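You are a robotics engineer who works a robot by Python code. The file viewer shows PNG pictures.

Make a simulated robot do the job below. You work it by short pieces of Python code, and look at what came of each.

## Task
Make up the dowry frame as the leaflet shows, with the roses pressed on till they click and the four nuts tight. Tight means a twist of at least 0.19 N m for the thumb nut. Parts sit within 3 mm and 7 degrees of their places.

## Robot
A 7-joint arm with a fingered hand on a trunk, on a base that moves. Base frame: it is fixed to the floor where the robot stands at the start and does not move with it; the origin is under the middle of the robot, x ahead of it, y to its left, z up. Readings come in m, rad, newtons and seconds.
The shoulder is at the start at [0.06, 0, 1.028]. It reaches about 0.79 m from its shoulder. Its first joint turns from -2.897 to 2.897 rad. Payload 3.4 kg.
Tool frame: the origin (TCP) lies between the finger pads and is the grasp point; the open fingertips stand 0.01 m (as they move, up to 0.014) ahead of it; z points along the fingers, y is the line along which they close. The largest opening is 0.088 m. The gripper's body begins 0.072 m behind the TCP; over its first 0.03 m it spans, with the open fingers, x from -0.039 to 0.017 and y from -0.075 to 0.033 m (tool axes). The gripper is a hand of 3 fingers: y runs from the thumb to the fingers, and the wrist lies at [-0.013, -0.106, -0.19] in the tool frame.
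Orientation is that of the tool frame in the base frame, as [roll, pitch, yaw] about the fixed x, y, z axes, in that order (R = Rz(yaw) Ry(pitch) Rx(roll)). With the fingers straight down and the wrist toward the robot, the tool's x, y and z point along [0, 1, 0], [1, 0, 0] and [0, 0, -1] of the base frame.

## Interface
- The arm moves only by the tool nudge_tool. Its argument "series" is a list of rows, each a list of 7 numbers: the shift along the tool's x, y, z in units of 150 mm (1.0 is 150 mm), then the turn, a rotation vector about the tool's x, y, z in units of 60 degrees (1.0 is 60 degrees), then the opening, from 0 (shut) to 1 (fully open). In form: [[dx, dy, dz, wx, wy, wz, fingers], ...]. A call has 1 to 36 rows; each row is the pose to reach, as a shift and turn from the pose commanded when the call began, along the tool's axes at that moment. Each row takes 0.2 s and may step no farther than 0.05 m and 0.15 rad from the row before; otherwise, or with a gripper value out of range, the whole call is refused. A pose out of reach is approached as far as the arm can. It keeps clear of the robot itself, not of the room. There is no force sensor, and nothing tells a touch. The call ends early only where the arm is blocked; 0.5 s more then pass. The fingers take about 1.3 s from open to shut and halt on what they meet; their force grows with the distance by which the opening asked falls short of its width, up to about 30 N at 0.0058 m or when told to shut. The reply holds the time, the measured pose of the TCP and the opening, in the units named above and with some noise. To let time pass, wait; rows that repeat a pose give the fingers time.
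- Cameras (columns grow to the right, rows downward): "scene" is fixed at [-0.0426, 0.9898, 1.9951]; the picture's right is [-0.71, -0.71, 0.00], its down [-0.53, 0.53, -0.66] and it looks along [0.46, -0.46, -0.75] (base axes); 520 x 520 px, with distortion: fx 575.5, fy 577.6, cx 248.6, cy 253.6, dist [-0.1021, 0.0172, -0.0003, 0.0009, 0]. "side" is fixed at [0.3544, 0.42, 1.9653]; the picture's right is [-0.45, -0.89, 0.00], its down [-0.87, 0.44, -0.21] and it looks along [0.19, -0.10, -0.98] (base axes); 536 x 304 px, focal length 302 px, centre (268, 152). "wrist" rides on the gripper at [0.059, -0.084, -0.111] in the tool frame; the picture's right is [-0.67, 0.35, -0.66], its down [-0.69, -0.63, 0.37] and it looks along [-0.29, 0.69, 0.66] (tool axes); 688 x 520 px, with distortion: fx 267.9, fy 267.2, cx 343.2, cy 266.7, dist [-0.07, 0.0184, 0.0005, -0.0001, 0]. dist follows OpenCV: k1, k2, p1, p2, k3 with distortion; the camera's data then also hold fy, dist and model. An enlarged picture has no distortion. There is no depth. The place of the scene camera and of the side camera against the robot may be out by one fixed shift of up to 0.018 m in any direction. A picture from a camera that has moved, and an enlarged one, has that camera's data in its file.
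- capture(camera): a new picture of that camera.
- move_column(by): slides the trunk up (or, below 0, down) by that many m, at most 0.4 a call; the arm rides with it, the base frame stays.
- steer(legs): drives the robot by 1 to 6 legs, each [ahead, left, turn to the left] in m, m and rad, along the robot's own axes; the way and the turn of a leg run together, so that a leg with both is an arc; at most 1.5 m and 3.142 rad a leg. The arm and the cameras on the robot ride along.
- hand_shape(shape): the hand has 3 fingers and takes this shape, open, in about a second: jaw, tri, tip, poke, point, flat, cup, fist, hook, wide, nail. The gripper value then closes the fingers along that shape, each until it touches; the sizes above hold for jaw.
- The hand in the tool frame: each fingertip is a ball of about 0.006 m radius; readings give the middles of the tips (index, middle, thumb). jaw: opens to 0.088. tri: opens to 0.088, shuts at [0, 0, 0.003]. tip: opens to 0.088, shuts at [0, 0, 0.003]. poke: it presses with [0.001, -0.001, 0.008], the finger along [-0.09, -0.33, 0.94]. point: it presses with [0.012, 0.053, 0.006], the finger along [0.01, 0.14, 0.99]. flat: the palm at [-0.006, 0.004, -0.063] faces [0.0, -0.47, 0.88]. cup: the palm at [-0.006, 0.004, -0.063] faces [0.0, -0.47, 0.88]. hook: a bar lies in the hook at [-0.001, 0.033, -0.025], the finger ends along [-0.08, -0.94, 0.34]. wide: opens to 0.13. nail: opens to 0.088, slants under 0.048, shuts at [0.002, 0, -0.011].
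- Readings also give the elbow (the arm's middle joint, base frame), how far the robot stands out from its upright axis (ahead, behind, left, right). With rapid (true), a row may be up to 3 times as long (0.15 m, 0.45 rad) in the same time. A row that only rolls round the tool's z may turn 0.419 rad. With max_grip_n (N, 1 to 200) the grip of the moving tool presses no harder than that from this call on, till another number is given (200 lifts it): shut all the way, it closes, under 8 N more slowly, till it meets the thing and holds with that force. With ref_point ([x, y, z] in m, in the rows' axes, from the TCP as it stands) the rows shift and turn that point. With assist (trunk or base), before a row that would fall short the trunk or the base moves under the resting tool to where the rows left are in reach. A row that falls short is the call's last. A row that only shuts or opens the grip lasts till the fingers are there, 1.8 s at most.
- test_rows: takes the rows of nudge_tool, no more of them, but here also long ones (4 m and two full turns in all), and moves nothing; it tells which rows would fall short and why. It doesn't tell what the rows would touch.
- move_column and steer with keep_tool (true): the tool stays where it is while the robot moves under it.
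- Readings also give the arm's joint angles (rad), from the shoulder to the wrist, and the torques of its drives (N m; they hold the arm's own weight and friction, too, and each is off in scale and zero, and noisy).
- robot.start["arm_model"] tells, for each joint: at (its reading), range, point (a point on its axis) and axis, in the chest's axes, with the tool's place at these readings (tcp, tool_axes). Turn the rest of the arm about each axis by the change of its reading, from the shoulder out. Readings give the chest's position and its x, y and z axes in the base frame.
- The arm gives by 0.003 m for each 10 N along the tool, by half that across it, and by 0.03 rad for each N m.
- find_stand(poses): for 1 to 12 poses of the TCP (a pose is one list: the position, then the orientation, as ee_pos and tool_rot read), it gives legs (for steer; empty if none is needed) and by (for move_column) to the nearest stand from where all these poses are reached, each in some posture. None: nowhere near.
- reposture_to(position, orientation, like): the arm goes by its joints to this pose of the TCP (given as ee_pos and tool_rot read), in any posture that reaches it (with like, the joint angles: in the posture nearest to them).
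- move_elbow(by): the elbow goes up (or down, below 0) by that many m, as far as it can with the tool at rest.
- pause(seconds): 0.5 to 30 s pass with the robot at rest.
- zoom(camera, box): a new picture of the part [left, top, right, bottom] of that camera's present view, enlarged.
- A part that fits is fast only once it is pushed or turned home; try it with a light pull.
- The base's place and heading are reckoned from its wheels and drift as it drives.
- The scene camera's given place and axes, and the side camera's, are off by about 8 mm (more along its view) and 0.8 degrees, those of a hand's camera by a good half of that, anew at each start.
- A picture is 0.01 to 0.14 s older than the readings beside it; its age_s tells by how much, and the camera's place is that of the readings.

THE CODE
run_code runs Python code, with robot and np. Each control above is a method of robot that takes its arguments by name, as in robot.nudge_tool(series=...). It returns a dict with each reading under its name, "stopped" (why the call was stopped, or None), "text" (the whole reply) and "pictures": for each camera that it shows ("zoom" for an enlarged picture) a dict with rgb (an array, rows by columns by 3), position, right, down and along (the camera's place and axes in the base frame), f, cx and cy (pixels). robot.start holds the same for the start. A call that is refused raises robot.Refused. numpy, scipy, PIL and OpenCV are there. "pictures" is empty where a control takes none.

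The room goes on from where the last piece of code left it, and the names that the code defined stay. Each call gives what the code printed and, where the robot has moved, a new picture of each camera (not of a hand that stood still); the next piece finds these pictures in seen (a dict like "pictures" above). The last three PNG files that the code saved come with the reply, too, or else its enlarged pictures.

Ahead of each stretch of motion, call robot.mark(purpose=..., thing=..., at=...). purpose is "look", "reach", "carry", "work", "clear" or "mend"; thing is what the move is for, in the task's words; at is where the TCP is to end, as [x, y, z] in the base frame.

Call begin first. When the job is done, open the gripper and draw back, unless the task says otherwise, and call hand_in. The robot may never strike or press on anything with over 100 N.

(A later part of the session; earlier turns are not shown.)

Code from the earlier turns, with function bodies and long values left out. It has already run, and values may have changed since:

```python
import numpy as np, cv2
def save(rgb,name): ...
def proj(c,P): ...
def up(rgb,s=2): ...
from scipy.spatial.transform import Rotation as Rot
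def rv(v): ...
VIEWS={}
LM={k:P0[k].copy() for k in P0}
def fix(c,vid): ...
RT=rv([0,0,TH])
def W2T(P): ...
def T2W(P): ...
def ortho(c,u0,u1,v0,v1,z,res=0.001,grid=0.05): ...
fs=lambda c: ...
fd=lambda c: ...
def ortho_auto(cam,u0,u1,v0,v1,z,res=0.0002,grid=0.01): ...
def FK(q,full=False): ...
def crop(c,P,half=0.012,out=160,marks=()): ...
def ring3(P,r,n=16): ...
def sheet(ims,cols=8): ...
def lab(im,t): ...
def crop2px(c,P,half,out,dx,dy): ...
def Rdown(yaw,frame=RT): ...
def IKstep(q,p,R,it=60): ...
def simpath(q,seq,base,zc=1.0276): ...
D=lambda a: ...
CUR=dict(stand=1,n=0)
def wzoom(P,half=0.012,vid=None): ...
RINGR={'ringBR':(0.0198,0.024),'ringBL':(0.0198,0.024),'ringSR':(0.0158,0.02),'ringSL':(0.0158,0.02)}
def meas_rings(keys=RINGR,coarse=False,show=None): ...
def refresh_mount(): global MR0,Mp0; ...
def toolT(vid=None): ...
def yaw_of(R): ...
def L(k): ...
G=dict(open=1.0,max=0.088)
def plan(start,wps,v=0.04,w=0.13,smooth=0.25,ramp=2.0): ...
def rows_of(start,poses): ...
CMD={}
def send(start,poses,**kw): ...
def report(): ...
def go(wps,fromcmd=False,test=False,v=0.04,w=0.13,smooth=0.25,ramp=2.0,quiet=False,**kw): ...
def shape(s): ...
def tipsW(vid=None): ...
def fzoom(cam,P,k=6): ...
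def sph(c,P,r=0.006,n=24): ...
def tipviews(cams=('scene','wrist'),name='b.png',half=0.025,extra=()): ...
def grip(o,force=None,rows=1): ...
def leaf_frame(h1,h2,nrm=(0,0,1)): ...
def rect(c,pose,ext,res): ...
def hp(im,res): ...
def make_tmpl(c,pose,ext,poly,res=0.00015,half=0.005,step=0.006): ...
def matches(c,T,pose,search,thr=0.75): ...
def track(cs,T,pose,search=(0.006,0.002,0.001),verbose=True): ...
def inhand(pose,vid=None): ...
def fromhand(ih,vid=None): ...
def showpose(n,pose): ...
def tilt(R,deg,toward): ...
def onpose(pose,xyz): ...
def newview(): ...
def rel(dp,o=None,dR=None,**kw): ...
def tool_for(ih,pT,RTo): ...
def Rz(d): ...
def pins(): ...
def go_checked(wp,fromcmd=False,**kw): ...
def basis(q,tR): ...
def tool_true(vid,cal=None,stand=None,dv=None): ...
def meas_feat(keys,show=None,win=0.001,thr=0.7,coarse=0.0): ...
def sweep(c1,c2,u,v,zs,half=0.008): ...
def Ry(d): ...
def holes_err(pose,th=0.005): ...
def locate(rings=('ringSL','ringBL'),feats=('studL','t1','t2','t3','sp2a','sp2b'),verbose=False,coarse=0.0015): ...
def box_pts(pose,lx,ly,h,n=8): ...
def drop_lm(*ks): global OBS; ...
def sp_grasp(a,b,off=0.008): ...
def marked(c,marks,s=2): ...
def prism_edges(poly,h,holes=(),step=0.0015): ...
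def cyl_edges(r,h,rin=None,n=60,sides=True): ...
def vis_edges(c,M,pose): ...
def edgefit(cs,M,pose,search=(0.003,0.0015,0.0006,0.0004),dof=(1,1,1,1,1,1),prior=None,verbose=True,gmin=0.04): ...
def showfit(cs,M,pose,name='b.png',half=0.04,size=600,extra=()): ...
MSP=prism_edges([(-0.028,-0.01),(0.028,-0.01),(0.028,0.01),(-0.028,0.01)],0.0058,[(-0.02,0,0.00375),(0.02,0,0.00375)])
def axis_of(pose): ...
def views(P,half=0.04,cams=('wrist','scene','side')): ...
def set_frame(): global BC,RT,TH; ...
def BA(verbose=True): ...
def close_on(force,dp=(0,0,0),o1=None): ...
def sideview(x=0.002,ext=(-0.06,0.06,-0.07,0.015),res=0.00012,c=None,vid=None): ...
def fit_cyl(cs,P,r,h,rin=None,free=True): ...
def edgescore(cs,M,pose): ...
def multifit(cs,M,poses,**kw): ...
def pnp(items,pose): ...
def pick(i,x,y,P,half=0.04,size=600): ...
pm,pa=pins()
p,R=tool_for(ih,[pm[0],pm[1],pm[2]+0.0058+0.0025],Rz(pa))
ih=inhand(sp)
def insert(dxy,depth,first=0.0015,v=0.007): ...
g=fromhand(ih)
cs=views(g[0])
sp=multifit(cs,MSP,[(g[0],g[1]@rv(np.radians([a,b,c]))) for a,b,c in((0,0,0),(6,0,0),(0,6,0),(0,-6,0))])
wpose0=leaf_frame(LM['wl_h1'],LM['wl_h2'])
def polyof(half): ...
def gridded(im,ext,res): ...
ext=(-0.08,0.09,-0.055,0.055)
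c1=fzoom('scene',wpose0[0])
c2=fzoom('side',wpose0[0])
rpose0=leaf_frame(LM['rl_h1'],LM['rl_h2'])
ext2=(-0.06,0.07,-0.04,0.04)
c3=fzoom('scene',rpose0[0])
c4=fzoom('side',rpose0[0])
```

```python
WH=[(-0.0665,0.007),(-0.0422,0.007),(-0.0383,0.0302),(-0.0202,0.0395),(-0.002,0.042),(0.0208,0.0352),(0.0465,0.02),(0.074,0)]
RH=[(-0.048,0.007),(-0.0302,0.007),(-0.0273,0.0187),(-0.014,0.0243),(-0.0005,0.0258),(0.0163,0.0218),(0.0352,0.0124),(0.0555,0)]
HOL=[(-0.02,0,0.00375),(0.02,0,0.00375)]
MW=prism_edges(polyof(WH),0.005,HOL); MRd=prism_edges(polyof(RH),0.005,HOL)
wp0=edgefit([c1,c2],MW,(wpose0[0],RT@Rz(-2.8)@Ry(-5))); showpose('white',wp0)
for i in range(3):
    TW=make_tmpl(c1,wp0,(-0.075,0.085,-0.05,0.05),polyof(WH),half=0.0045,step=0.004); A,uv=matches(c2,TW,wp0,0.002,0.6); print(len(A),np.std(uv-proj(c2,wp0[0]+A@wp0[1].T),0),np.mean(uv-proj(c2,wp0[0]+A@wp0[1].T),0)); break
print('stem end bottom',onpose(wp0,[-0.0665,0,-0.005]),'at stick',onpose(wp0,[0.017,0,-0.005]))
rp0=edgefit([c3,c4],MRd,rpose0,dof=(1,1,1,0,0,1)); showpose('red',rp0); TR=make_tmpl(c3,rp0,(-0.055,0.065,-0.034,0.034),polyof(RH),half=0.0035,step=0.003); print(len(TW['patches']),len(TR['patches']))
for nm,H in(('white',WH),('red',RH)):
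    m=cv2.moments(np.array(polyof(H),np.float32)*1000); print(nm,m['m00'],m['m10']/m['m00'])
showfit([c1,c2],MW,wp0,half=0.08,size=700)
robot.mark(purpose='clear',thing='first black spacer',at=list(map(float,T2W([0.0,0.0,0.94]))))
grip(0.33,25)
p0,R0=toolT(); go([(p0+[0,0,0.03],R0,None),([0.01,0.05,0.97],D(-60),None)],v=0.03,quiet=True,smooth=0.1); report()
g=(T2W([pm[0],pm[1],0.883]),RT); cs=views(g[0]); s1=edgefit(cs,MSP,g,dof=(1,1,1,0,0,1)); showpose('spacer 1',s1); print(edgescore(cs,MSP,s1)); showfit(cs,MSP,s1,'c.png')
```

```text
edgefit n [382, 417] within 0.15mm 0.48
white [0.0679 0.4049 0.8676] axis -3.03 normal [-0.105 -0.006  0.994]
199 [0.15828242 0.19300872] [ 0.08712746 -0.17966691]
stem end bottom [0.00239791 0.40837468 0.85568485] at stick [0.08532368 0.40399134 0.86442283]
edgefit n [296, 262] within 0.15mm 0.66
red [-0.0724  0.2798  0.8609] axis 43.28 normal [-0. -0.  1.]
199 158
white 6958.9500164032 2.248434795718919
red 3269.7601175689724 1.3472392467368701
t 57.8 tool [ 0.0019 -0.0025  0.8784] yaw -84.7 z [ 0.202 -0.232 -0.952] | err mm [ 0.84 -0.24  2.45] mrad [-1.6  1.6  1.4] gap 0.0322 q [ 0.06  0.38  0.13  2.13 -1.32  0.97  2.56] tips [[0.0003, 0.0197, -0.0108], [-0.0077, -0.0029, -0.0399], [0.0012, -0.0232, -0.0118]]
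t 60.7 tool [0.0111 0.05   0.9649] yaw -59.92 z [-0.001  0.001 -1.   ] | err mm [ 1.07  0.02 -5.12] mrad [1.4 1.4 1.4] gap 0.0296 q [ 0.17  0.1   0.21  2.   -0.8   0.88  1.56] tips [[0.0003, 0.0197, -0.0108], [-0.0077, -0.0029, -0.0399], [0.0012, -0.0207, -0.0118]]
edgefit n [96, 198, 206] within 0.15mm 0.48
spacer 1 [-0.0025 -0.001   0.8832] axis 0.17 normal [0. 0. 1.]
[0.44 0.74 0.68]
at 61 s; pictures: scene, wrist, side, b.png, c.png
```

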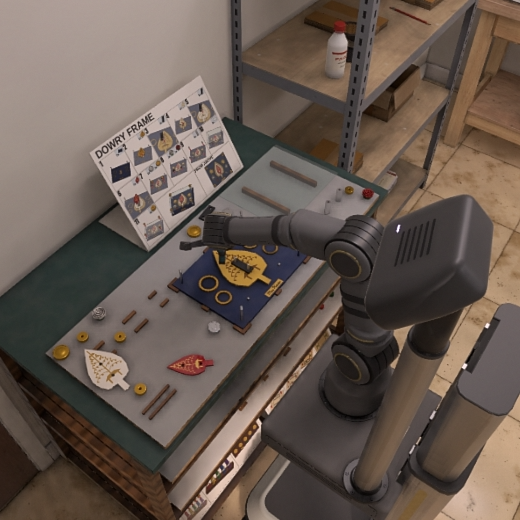

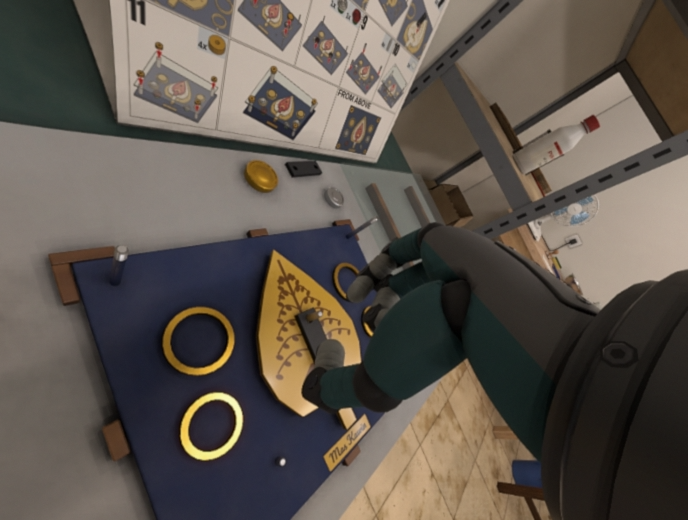

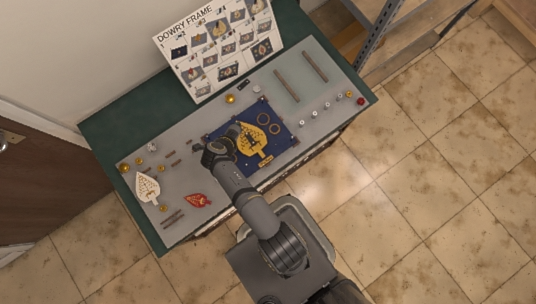

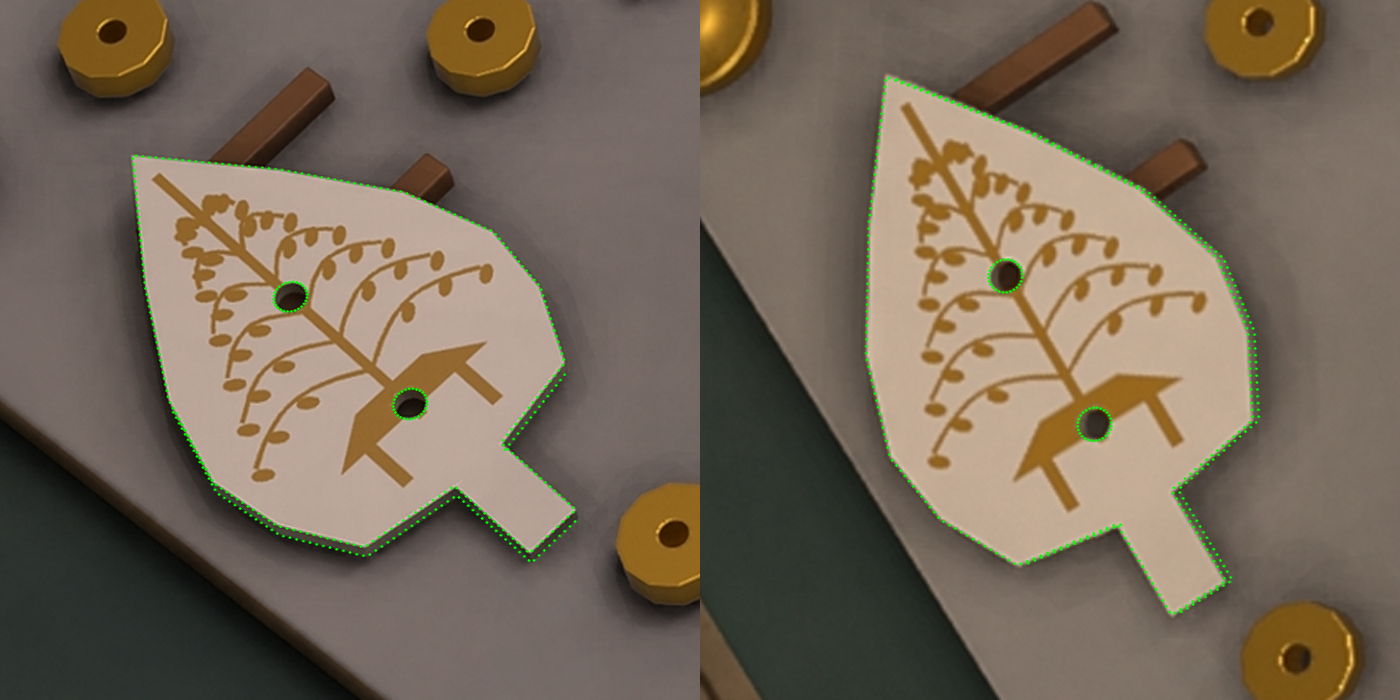

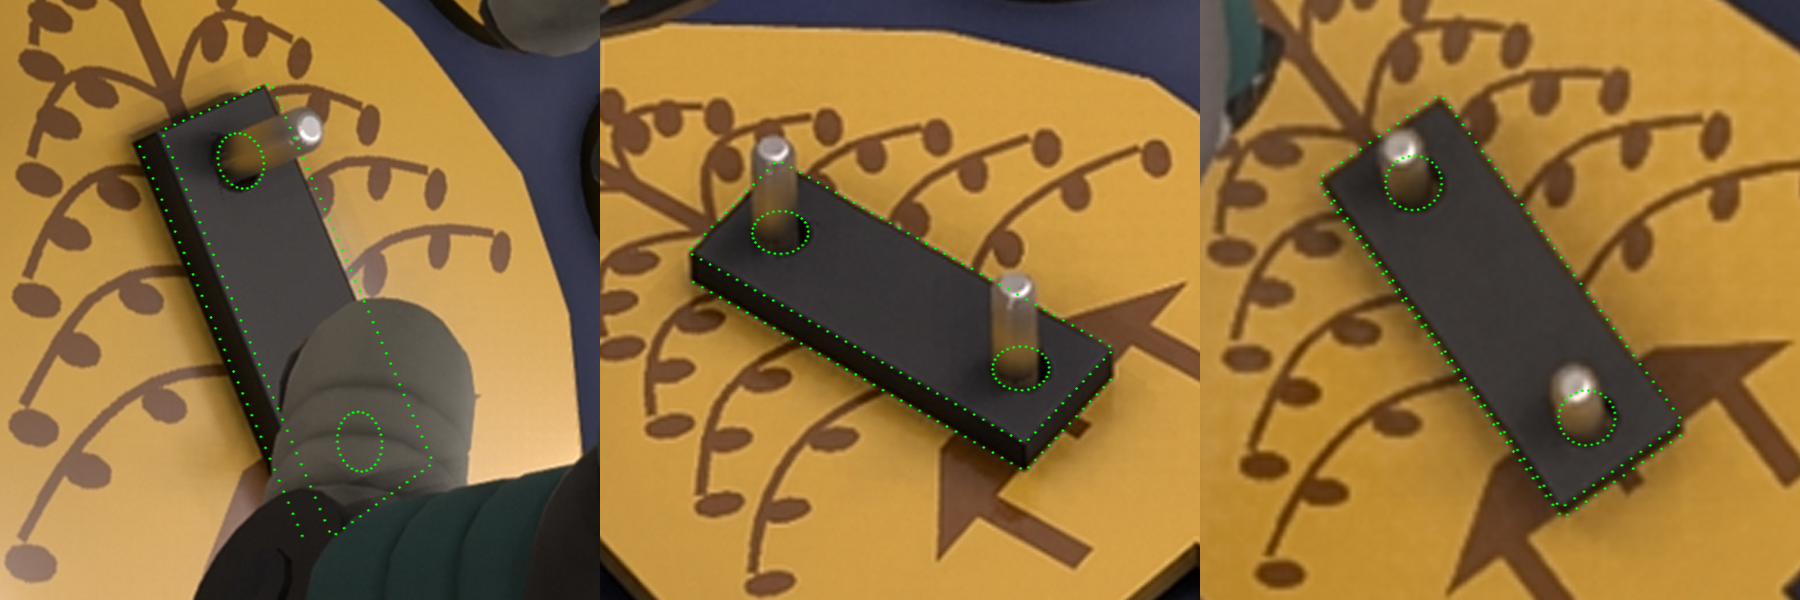

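```python
drop_lm('wl_h1','wl_h2')
def grasp_on(pose,xyz,flip,tip=(0,0,0.002)):
    "tool z against the part's normal; tool x along +x (flip False) or -x of the part"
    Ro=RT.T@pose[1]; R=Ro@(np.diag([-1.,1,-1]) if flip else np.diag([1.,-1,-1])); return onpose(pose,xyz)-R@np.array(tip),R
pg,Rg=grasp_on(wp0,[-0.006,0,-0.0028],True); print(pg,yaw_of(Rg))
robot.mark(purpose='reach',thing='white leaf',at=list(map(float,T2W(pg))))
shape('wide'); newview()
go_checked([([0.05,0.25,0.965],D(15),0.8),(pg+[0,-0.01,0.07],Rg,0.8),(pg+[0,0,0.025],Rg,0.8)],quiet=True,smooth=0.15)
locate(rings=[],feats=['nut1','nut2','nut3','rl_h1','rl_h2'],coarse=0.004)
cs=views(wp0[0],0.08); wp=track(cs,TW,wp0); showpose('white',wp); wpw=track(cs[:1],TW,wp0); showpose('white, hand camera',wpw)
```

```text
[0.06204041 0.40517334 0.86619262] 87.04370602074205
wide 0.1266 [[0.0049, 0.0699, -0.0119], [-0.009, 0.0656, -0.0073], [-0.0014, -0.0695, -0.0113]]
t 67.6 tool [0.0642 0.4019 0.8921] yaw 86.88 z [ 0.101 -0.004 -0.995] | err mm [ 2.12 -3.28  0.9 ] mrad [-9.3  3.8 -2.8] gap 0.1046 q [ 0.21  0.91  0.92  1.39 -0.18  0.72 -1.11] tips [[0.0051, 0.0573, -0.002], [-0.0092, 0.058, -0.0017], [0.0, -0.0578, -0.0028]]
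track n [154, 121, 47] of 199 med err mm 0.042
white [0.0679 0.4046 0.8674] axis -3.24 normal [-0.099  0.003  0.995]
track n [154] of 199 med err mm 0.013
white, hand camera [0.0678 0.4046 0.8675] axis -3.38 normal [-0.103  0.007  0.995]
at 68 s; pictures: scene, wrist, side, a.png
```

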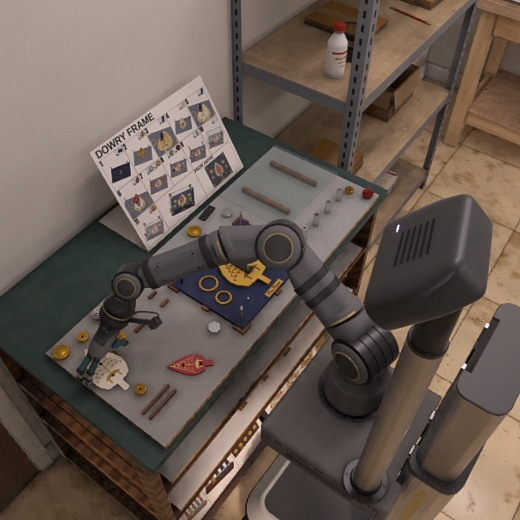

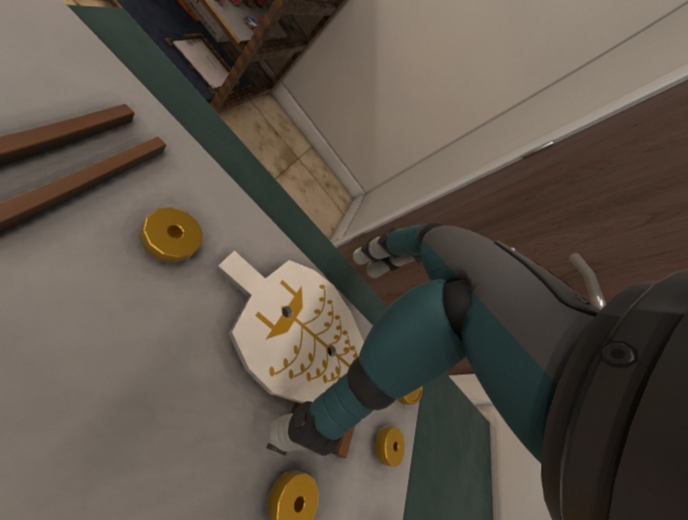

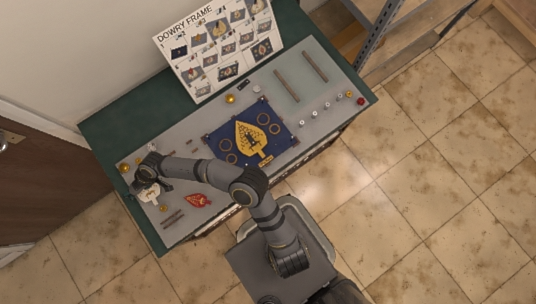

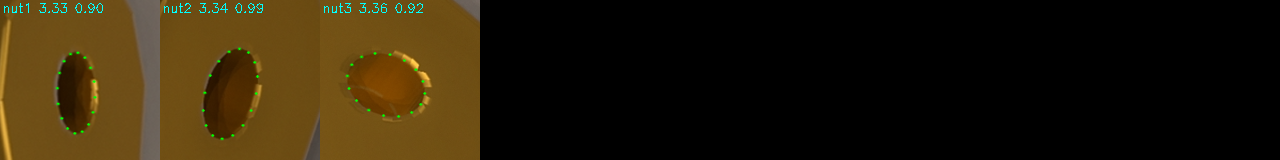

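```python
pg,Rg=grasp_on(wp,[-0.006,0,-0.0028],True,(0,0,0.003))
go([(pg+[0,0,0.012],Rg,0.73),(pg,Rg,0.73)],v=0.01,quiet=True,smooth=0.05)
locate(rings=[],feats=['nut1','nut2','nut3'],coarse=0.002)
cs=views(wp0[0],0.08); wp=track(cs[:2],TW,wp); showpose('white',wp); print('tips in leaf frame',((tipsW()-wp[0])@wp[1]*1000).round(1)); tipviews()
```

```text
t 69.0 tool [0.0615 0.4043 0.8672] yaw 86.81 z [ 0.101 -0.002 -0.995] | err mm [-0.44 -0.65  0.16] mrad [ 0.4 -2.8  0.4] gap 0.0955 q [ 0.2   0.95  0.9   1.42 -0.19  0.66 -1.12] tips [[0.0052, 0.053, 0.0006], [-0.0094, 0.0531, 0.0005], [0.0006, -0.0531, -0.0003]]
track n [92, 68] of 199 med err mm 0.057
white [0.0678 0.4053 0.8675] axis -3.37 normal [-0.1    0.004  0.995]
tips in leaf frame [[-11.6  51.6  -0.2]
 [  3.   51.8  -0.1]
 [ -6.7 -54.5   0.6]]
tips T [[0.0593, 0.4575, 0.8662], [0.0738, 0.4568, 0.8678], [0.0579, 0.3513, 0.8672]]
at 69 s; pictures: scene, wrist, side, a.png, b.png
```

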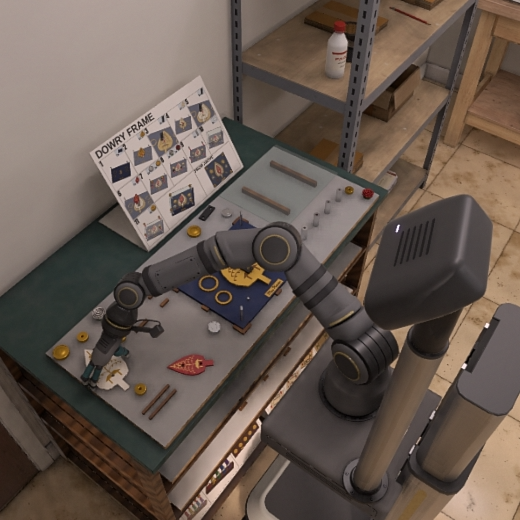

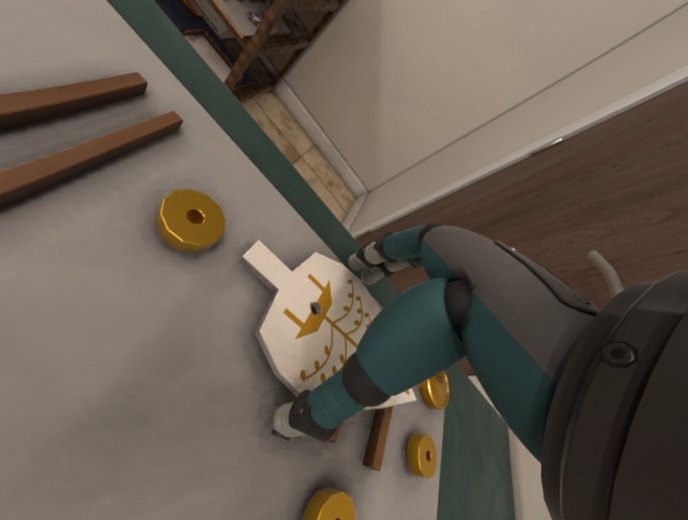

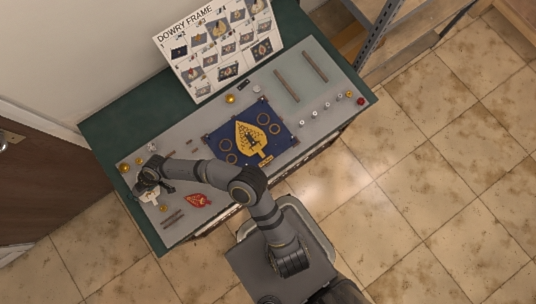

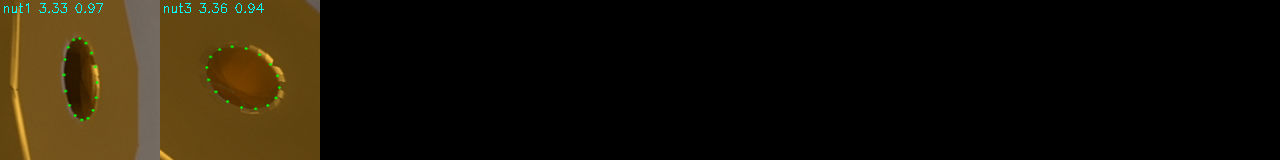

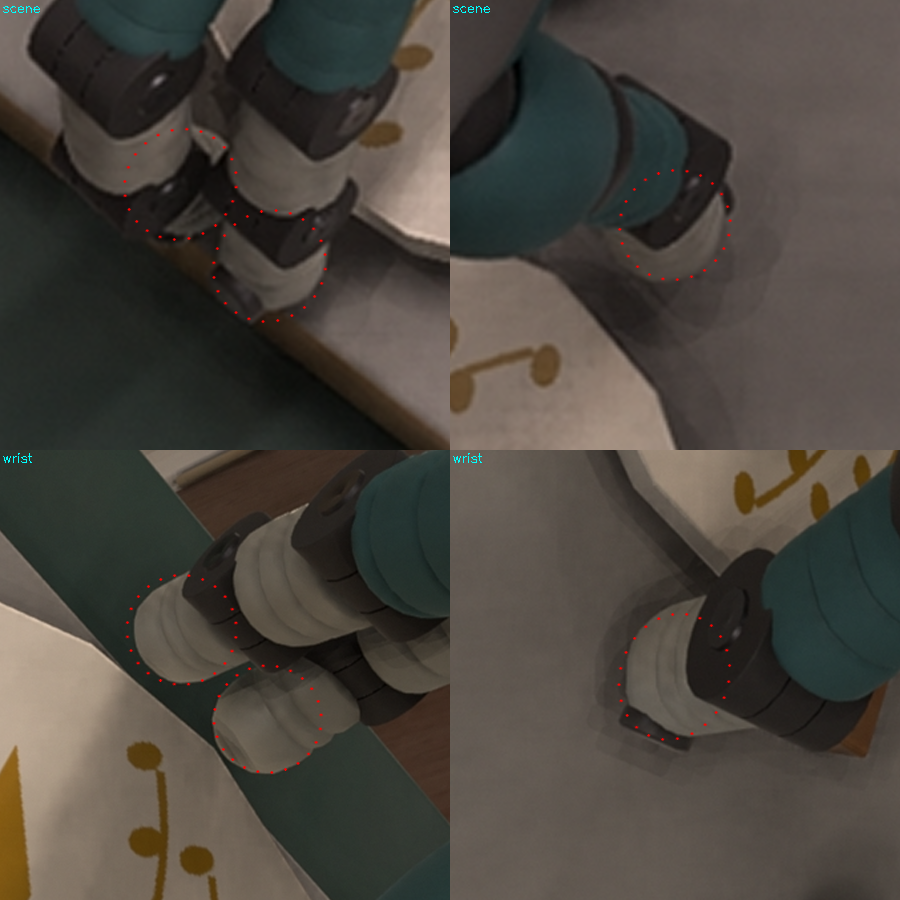

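```python
close_on(8,(0,0.0012,0.0)); report()
cs=views(wp[0],0.08); wp=track(cs[:2],TW,wp); showpose('white',wp); ih=inhand(wp); print('tips in leaf frame',((tipsW()-wp[0])@wp[1]*1000).round(1)); tipviews()
```

```text
t 71.2 tool [0.0622 0.4071 0.8666] yaw 86.88 z [ 0.101 -0.005 -0.995] | err mm [ 0.27  0.93 -0.43] mrad [-2.5 -1.9  1.7] gap 0.0769 q [ 0.19  0.95  0.89  1.41 -0.19  0.66 -1.12] tips [[0.0066, 0.0445, 0.0044], [-0.0088, 0.0443, 0.003], [0.0007, -0.0469, 0.0021]]
track n [76, 61] of 199 med err mm 0.07
white [0.0674 0.4053 0.868 ] axis -2.29 normal [-0.091  0.011  0.996]
tips in leaf frame [[-11.3  46.2  -5.1]
 [  4.1  45.7  -3.5]
 [ -6.8 -45.3  -3.3]]
tips T [[0.0585, 0.4518, 0.8616], [0.0736, 0.4508, 0.8645], [0.0591, 0.3603, 0.8644]]
at 71 s; pictures: scene, wrist, side, b.png
```

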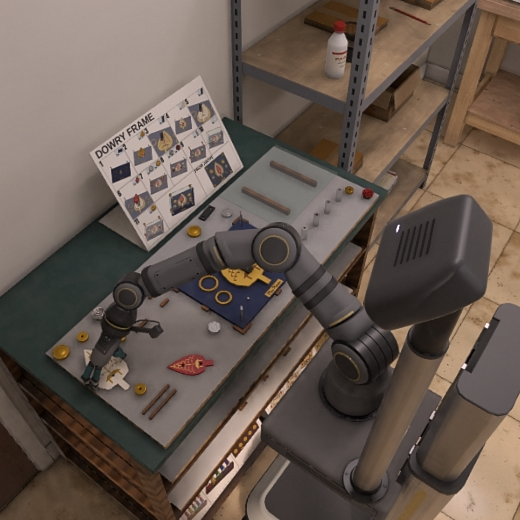

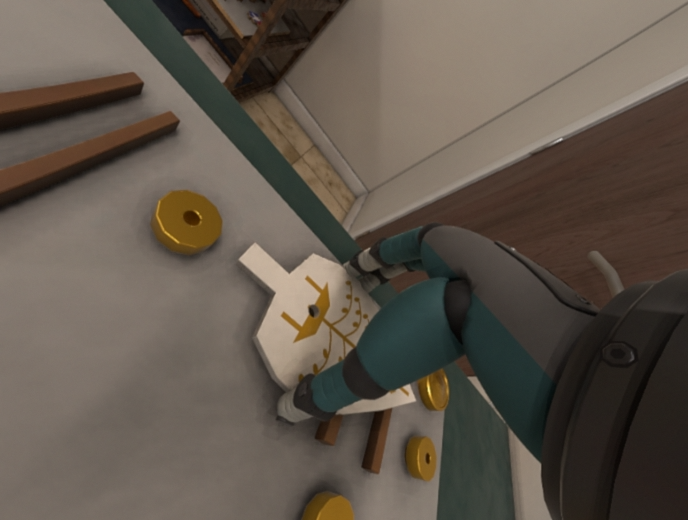

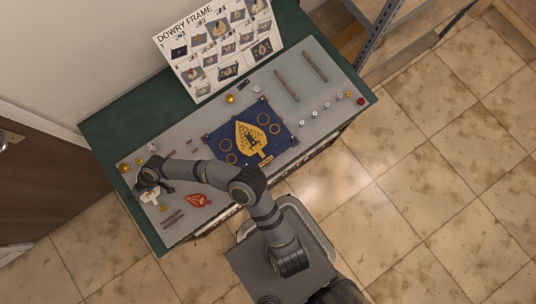

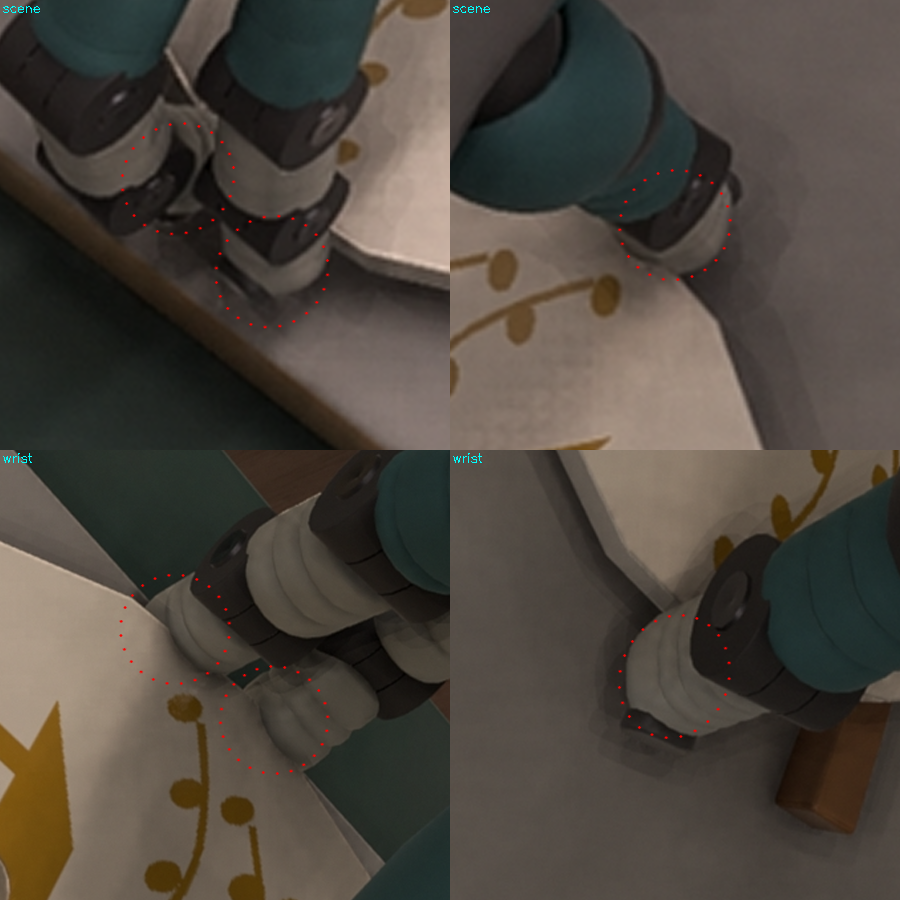

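```python
robot.mark(purpose='carry',thing='white leaf',at=list(map(float,T2W([-0.008,0,0.888]))))
rel([0,0,0.03],v=0.012)
g=fromhand(ih); cs=views(g[0],0.08); wp=track(cs[:2],TW,g,search=(0.008,0.003,0.001)); showpose('white',wp); ih2=inhand(wp); print((ih2[0]-ih[0]).round(4),Rot.from_matrix(ih2[1]@ih[1].T).as_rotvec().round(3)); print('tips in leaf frame',((tipsW()-wp[0])@wp[1]*1000).round(1))
```

```text
t 72.5 tool [0.0622 0.4059 0.8947] yaw 86.87 z [ 0.102 -0.002 -0.995] | err mm [ 0.33 -0.2  -2.36] mrad [ 0.4 -3.1  1.5] gap 0.0758 q [ 0.2   0.9   0.92  1.4  -0.17  0.71 -1.1 ] tips [[0.0045, 0.0439, 0.0028], [-0.0095, 0.044, 0.0034], [0.0004, -0.0458, 0.0024]]
track n [77, 66] of 199 med err mm 0.058
white [0.0679 0.4047 0.8952] axis -2.96 normal [-0.093  0.005  0.996]
[-0.0003  0.0005  0.0009] [-0.003 -0.     0.011]
tips in leaf frame [[-10.1  44.9  -2.7]
 [  3.9  44.9  -3.2]
 [ -6.3 -44.8  -2.6]]
at 72 s; pictures: scene, wrist, side, 566_zoom.png, 567_zoom.png, 568_zoom.png
```

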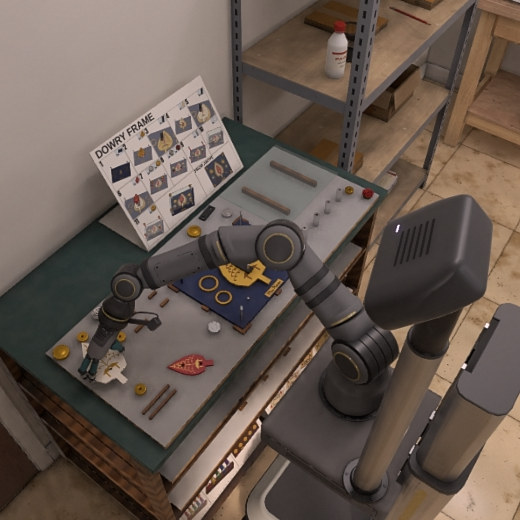

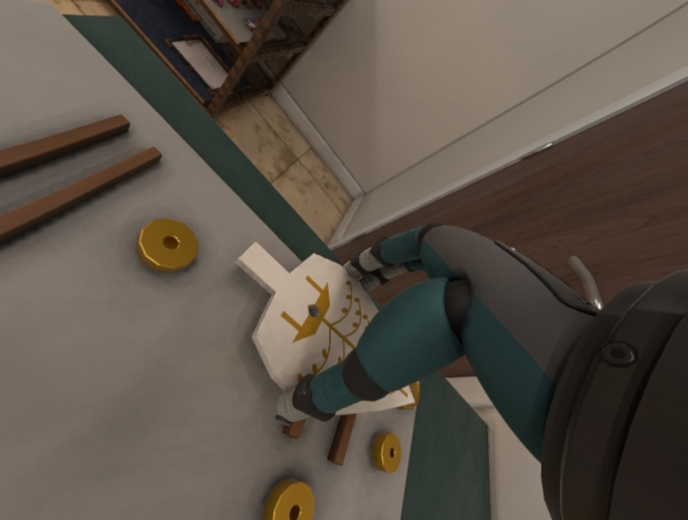

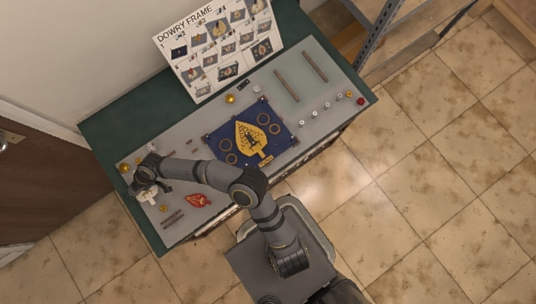

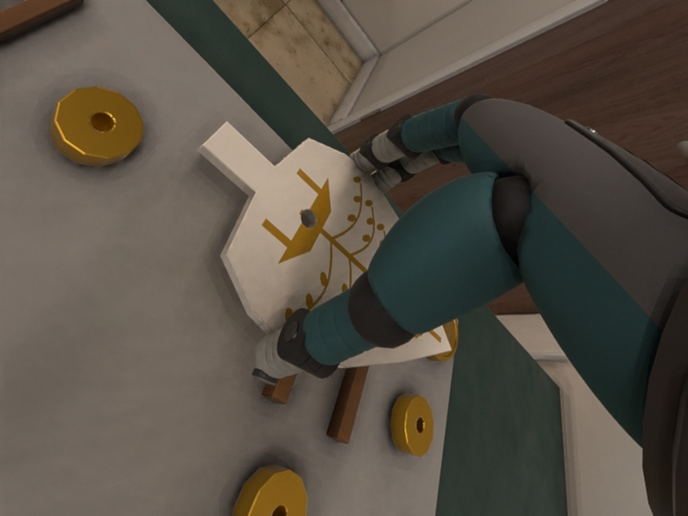

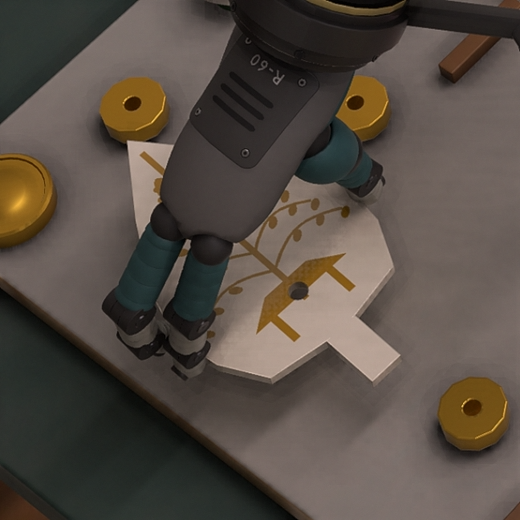

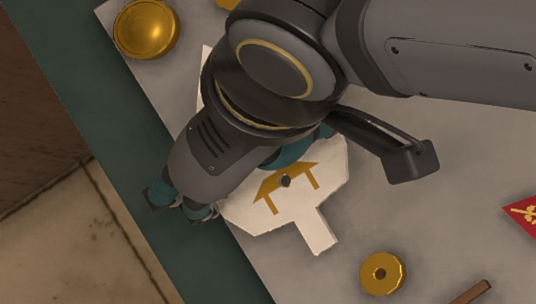

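```python
ih=ih2; pm,pa=pins(); p,R=tool_for(ih,[pm[0],pm[1],pm[2]+0.005+0.007],Rz(pa)); p0,R0=toolT()
go_checked([([0.045,0.34,0.945],R0,None),([p[0],p[1]+0.02,0.945],R,None),(p,R,None)],v=0.035,quiet=True,smooth=0.15)
locate(rings=RINGR,feats=['studL','studR','postNL_top','postFL_top','rl_h1','rl_h2','nut3','nut2'],coarse=0.004)
g=fromhand(ih); cs=views(g[0],0.08); wp=track(cs,TW,g,search=(0.006,0.003,0.001)); showpose('white',wp); ih=inhand(wp); holes_err(wp); w1=track(cs[1:],TW,wp,search=(0.002,0.001)); holes_err(w1); print('tips in leaf frame',((tipsW()-wp[0])@wp[1]*1000).round(1))
```

```text
t 75.8 tool [-0.0102  0.0028  0.9141] yaw 89.51 z [ 0.006  0.003 -1.   ] | err mm [-2.2   1.84  1.23] mrad [-0.6  2.6 -3.6] gap 0.0773 q [ 1.23  0.88  1.07  1.51 -0.12  1.33 -1.81] tips [[0.0042, 0.0379, 0.0051], [-0.0081, 0.0407, 0.0042], [0.0005, -0.036, 0.0054]]
track n [10] of 199 med err mm 0.037
white [-0.057   0.0222  1.1034] axis 6.86 normal [-0.667  0.145  0.731]
hole bottom - pin top, mm: near [-46.18  19.63 185.52] far [-56.56  23.27 212.15]
track n [10] of 199 med err mm 0.04
hole bottom - pin top, mm: near [-45.74  20.59 189.59] far [-57.37  24.16 217.58]
tips in leaf frame [[ -95.    52.2 -168. ]
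 [ -85.    55.  -175.1]
 [ -99.7  -20.5 -181.1]]
at 80 s; pictures: scene, wrist, side, a.png
```

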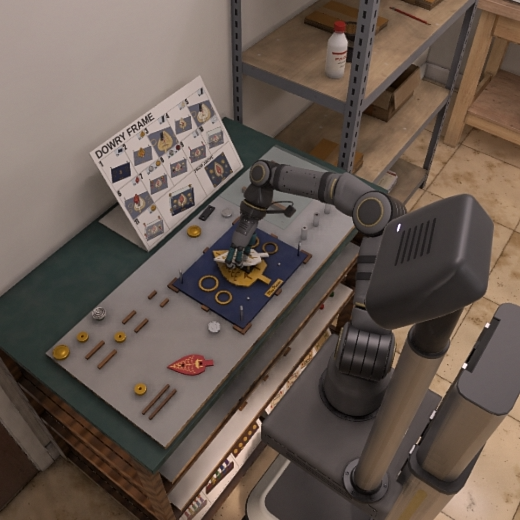

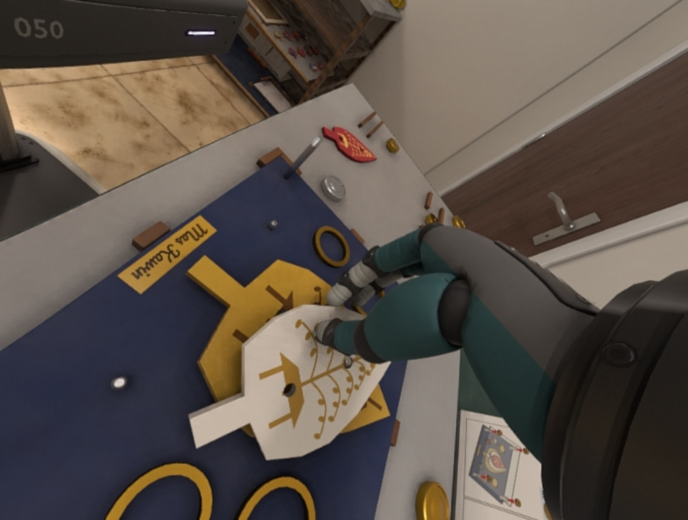

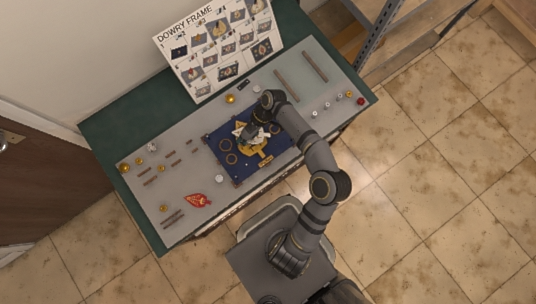

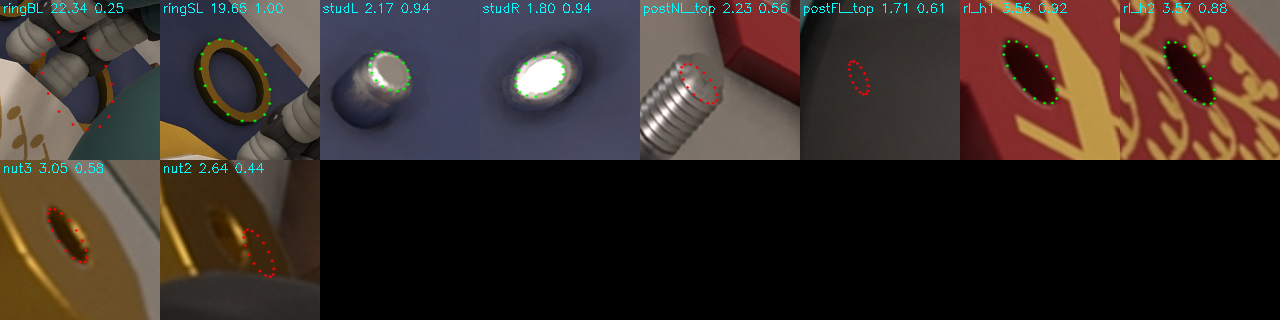

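```python
newview(); locate(rings=RINGR,feats=['studL','studR','rl_h1','rl_h2'],coarse=0.002)
P=T2W([0,-0.01,0.895]); cs=views(P,0.07)
for c,n in zip(cs,'abc'): save(up(c['rgb']),n+'.png')
```

```text
t 75.8 tool [-0.0099  0.0021  0.914 ] yaw 89.51 z [ 0.005  0.004 -1.   ] | err mm [-1.9   1.12  1.11] mrad [ 0.   3.9 -3.6] gap 0.0773 q [ 1.23  0.88  1.07  1.51 -0.12  1.33 -1.81] tips [[0.0042, 0.0379, 0.0051], [-0.0081, 0.0407, 0.0042], [0.0005, -0.036, 0.0054]]
at 80 s; pictures: a.png, b.png, c.png
```

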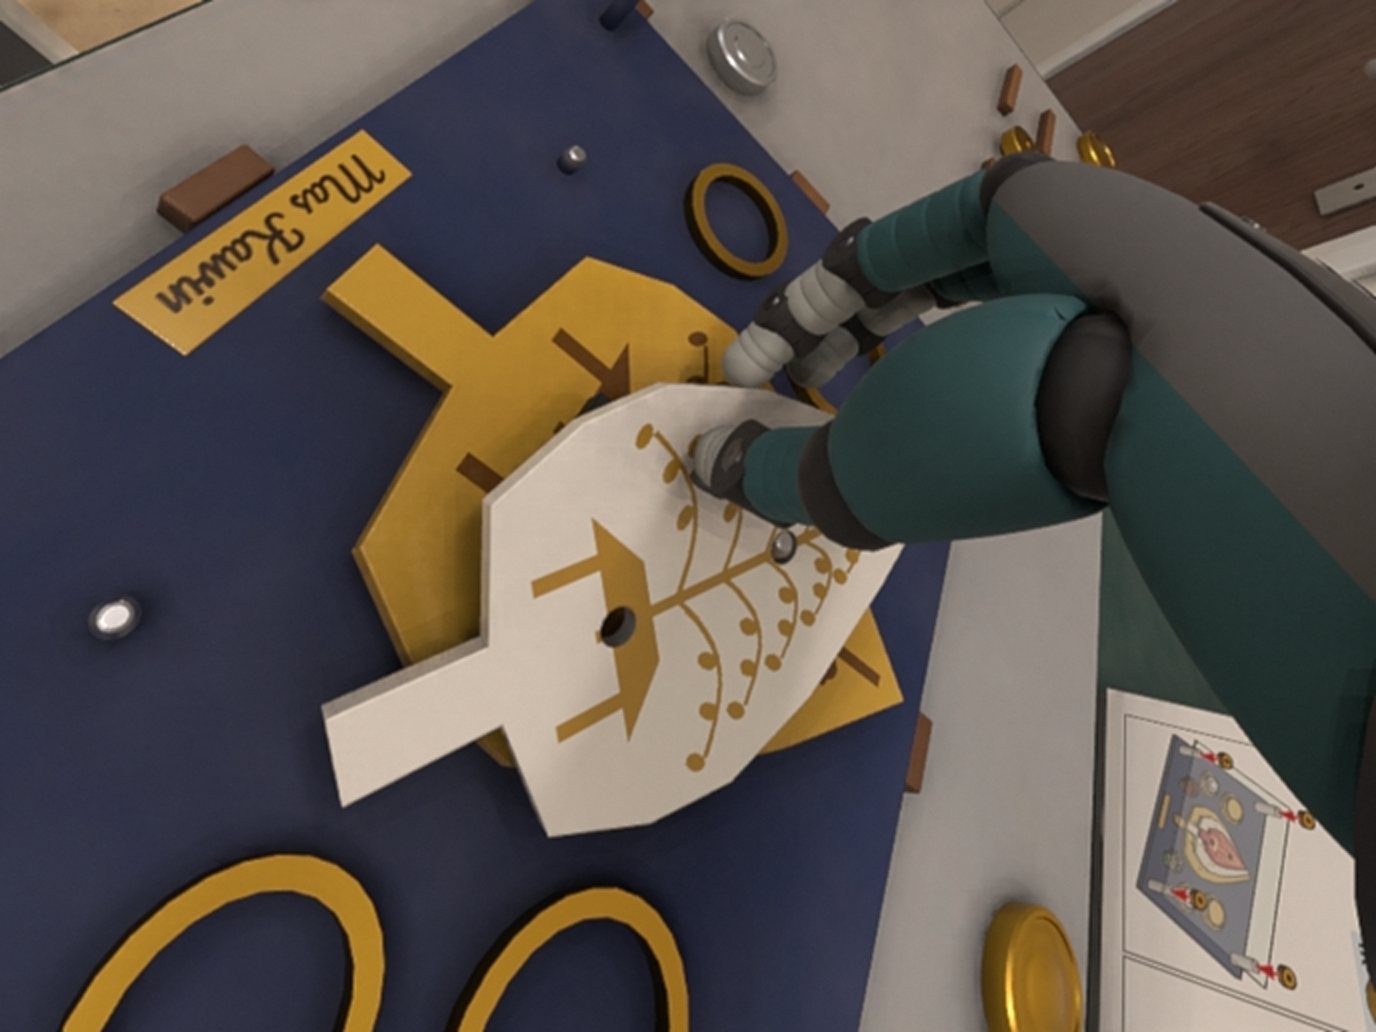

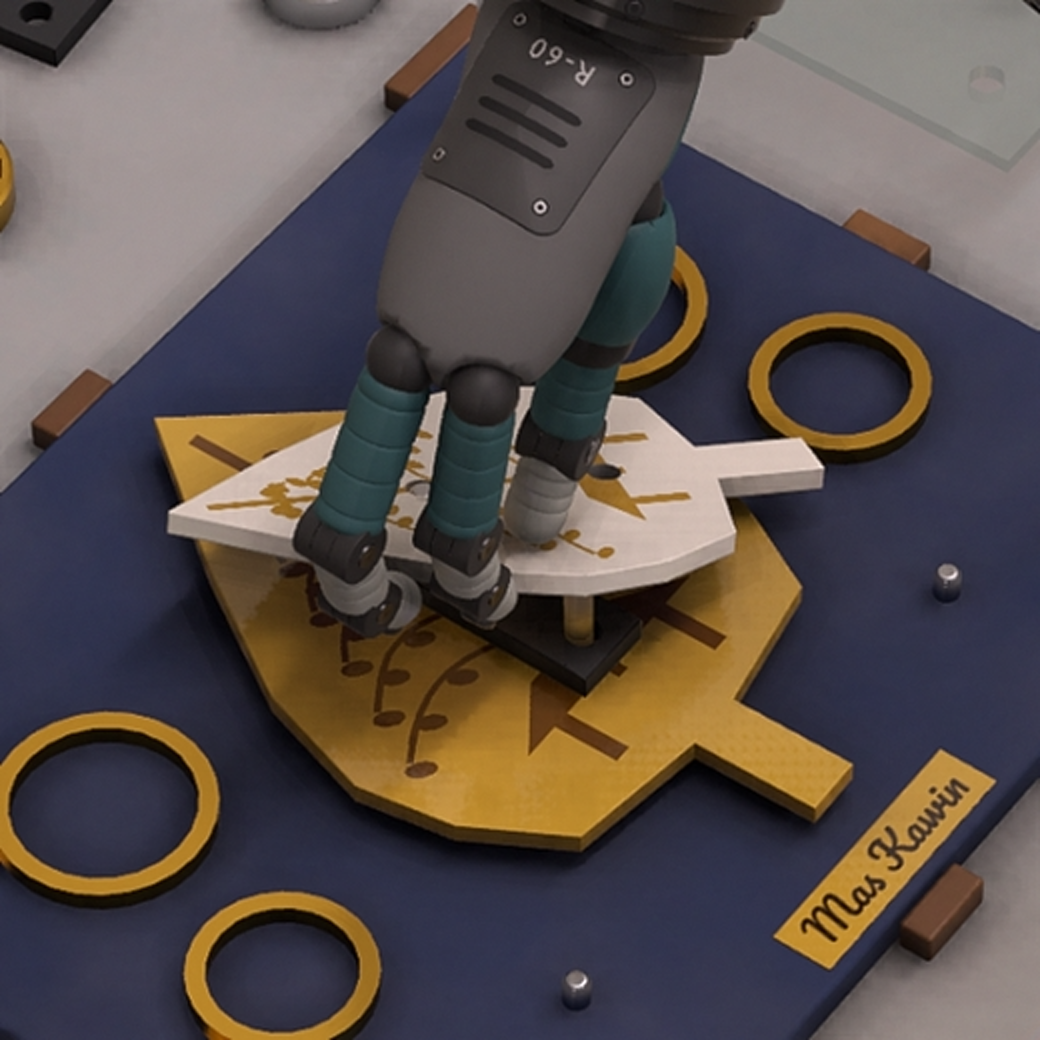

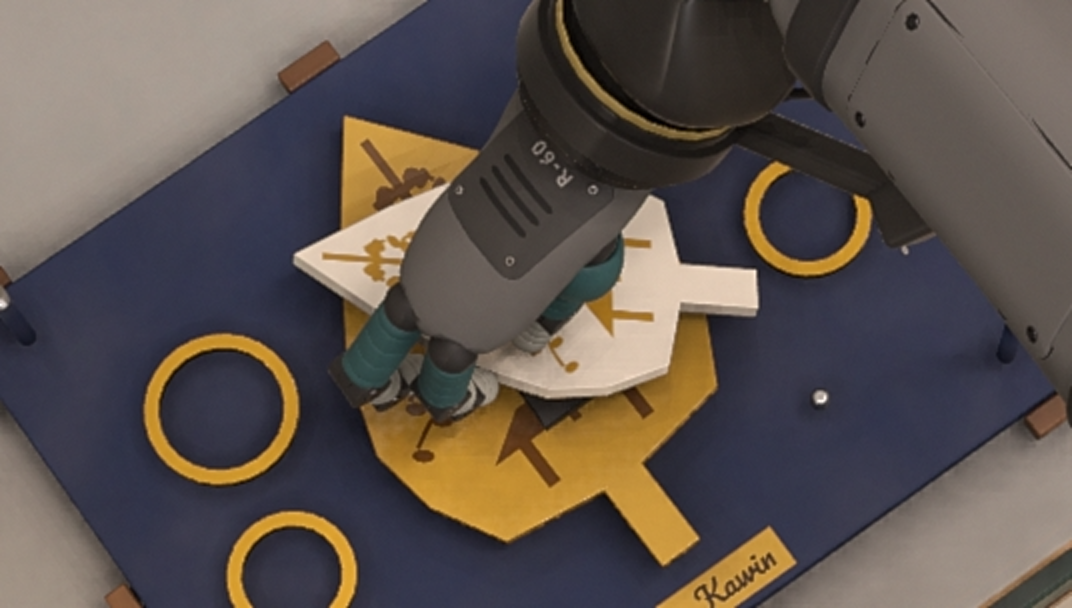

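```python
it=[(0,618,626,(-0.02,0,0)),(0,783,547,(0.02,0,0)),(0,325,715,(-0.0665,0.007,0)),(0,343,806,(-0.0665,-0.007,0)),(0,549,836,(-0.0383,-0.0302,0)),(0,492,503,(-0.0383,0.0302,0)),(1,169,512,(0.074,0,0)),(1,605,471,(-0.02,0,0)),(1,823,465,(-0.0665,0.007,0)),(2,295,255,(0.074,0,0)),(2,757,270,(-0.0665,-0.007,0))]
g=pnp([(cs[i],np.array([x,y])/2,Q) for i,x,y,Q in it],(P,RT@Rz(50))); wp=track(cs,TW,g,search=(0.003,0.001)); showpose('white',wp); holes_err(wp)
print('stem',onpose(wp,[-0.0545,0,-0.0025]),'right edge bottom',onpose(wp,[-0.002,-0.042,-0.005]),'left edge',onpose(wp,[-0.002,0.042,0]))
t=robot.test_rows(series=[[0,0,0,0,0,0,0.0]]); print(t['text'])
import re,json
def tips_now():
    t=robot.test_rows(series=[[0,0,0,0,0,0,float(G['open'])]])['text']; P=np.array(json.loads(re.search(r'\[\[.*\]\]',t).group(0))); V=VIEWS[CUR['vid']]; return (P-V['tp'])@V['tR']
tn=tips_now(); print(tn.round(4)); p,R=tool_true(CUR['vid']); print(((p+tn@R.T-wp[0])@wp[1]*1000).round(1))
```

```text
pnp err mm 0.62
track n [111, 36, 32] of 199 med err mm 0.037
white [ 0.0067 -0.0164  0.8969] axis 52.8 normal [ 0.151 -0.346  0.926]
hole bottom - pin top, mm: near [ 16.42 -30.36 -12.62] far [-0.05  0.95 -4.66]
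stem [-0.02600975 -0.05813292  0.88397829] right edge bottom [ 0.03796423 -0.03808103  0.87834341] left edge [-0.02772364  0.00384672  0.91009509]
every row is in reach
fingertips at the last pose, as now bent (base frame): [[0.609, 0.38, 0.91], [0.621, 0.395, 0.91], [0.618, 0.36, 0.911]]
[[ 0.0056  0.0183  0.0044]
 [-0.0085  0.0313  0.0045]
 [-0.0002 -0.0028  0.0034]]
[[18.2 40.7 -4.4]
 [36.7 36.1 -6.7]
 [ 5.2 25.5  4.7]]
at 80 s; pictures: scene, wrist, side
```

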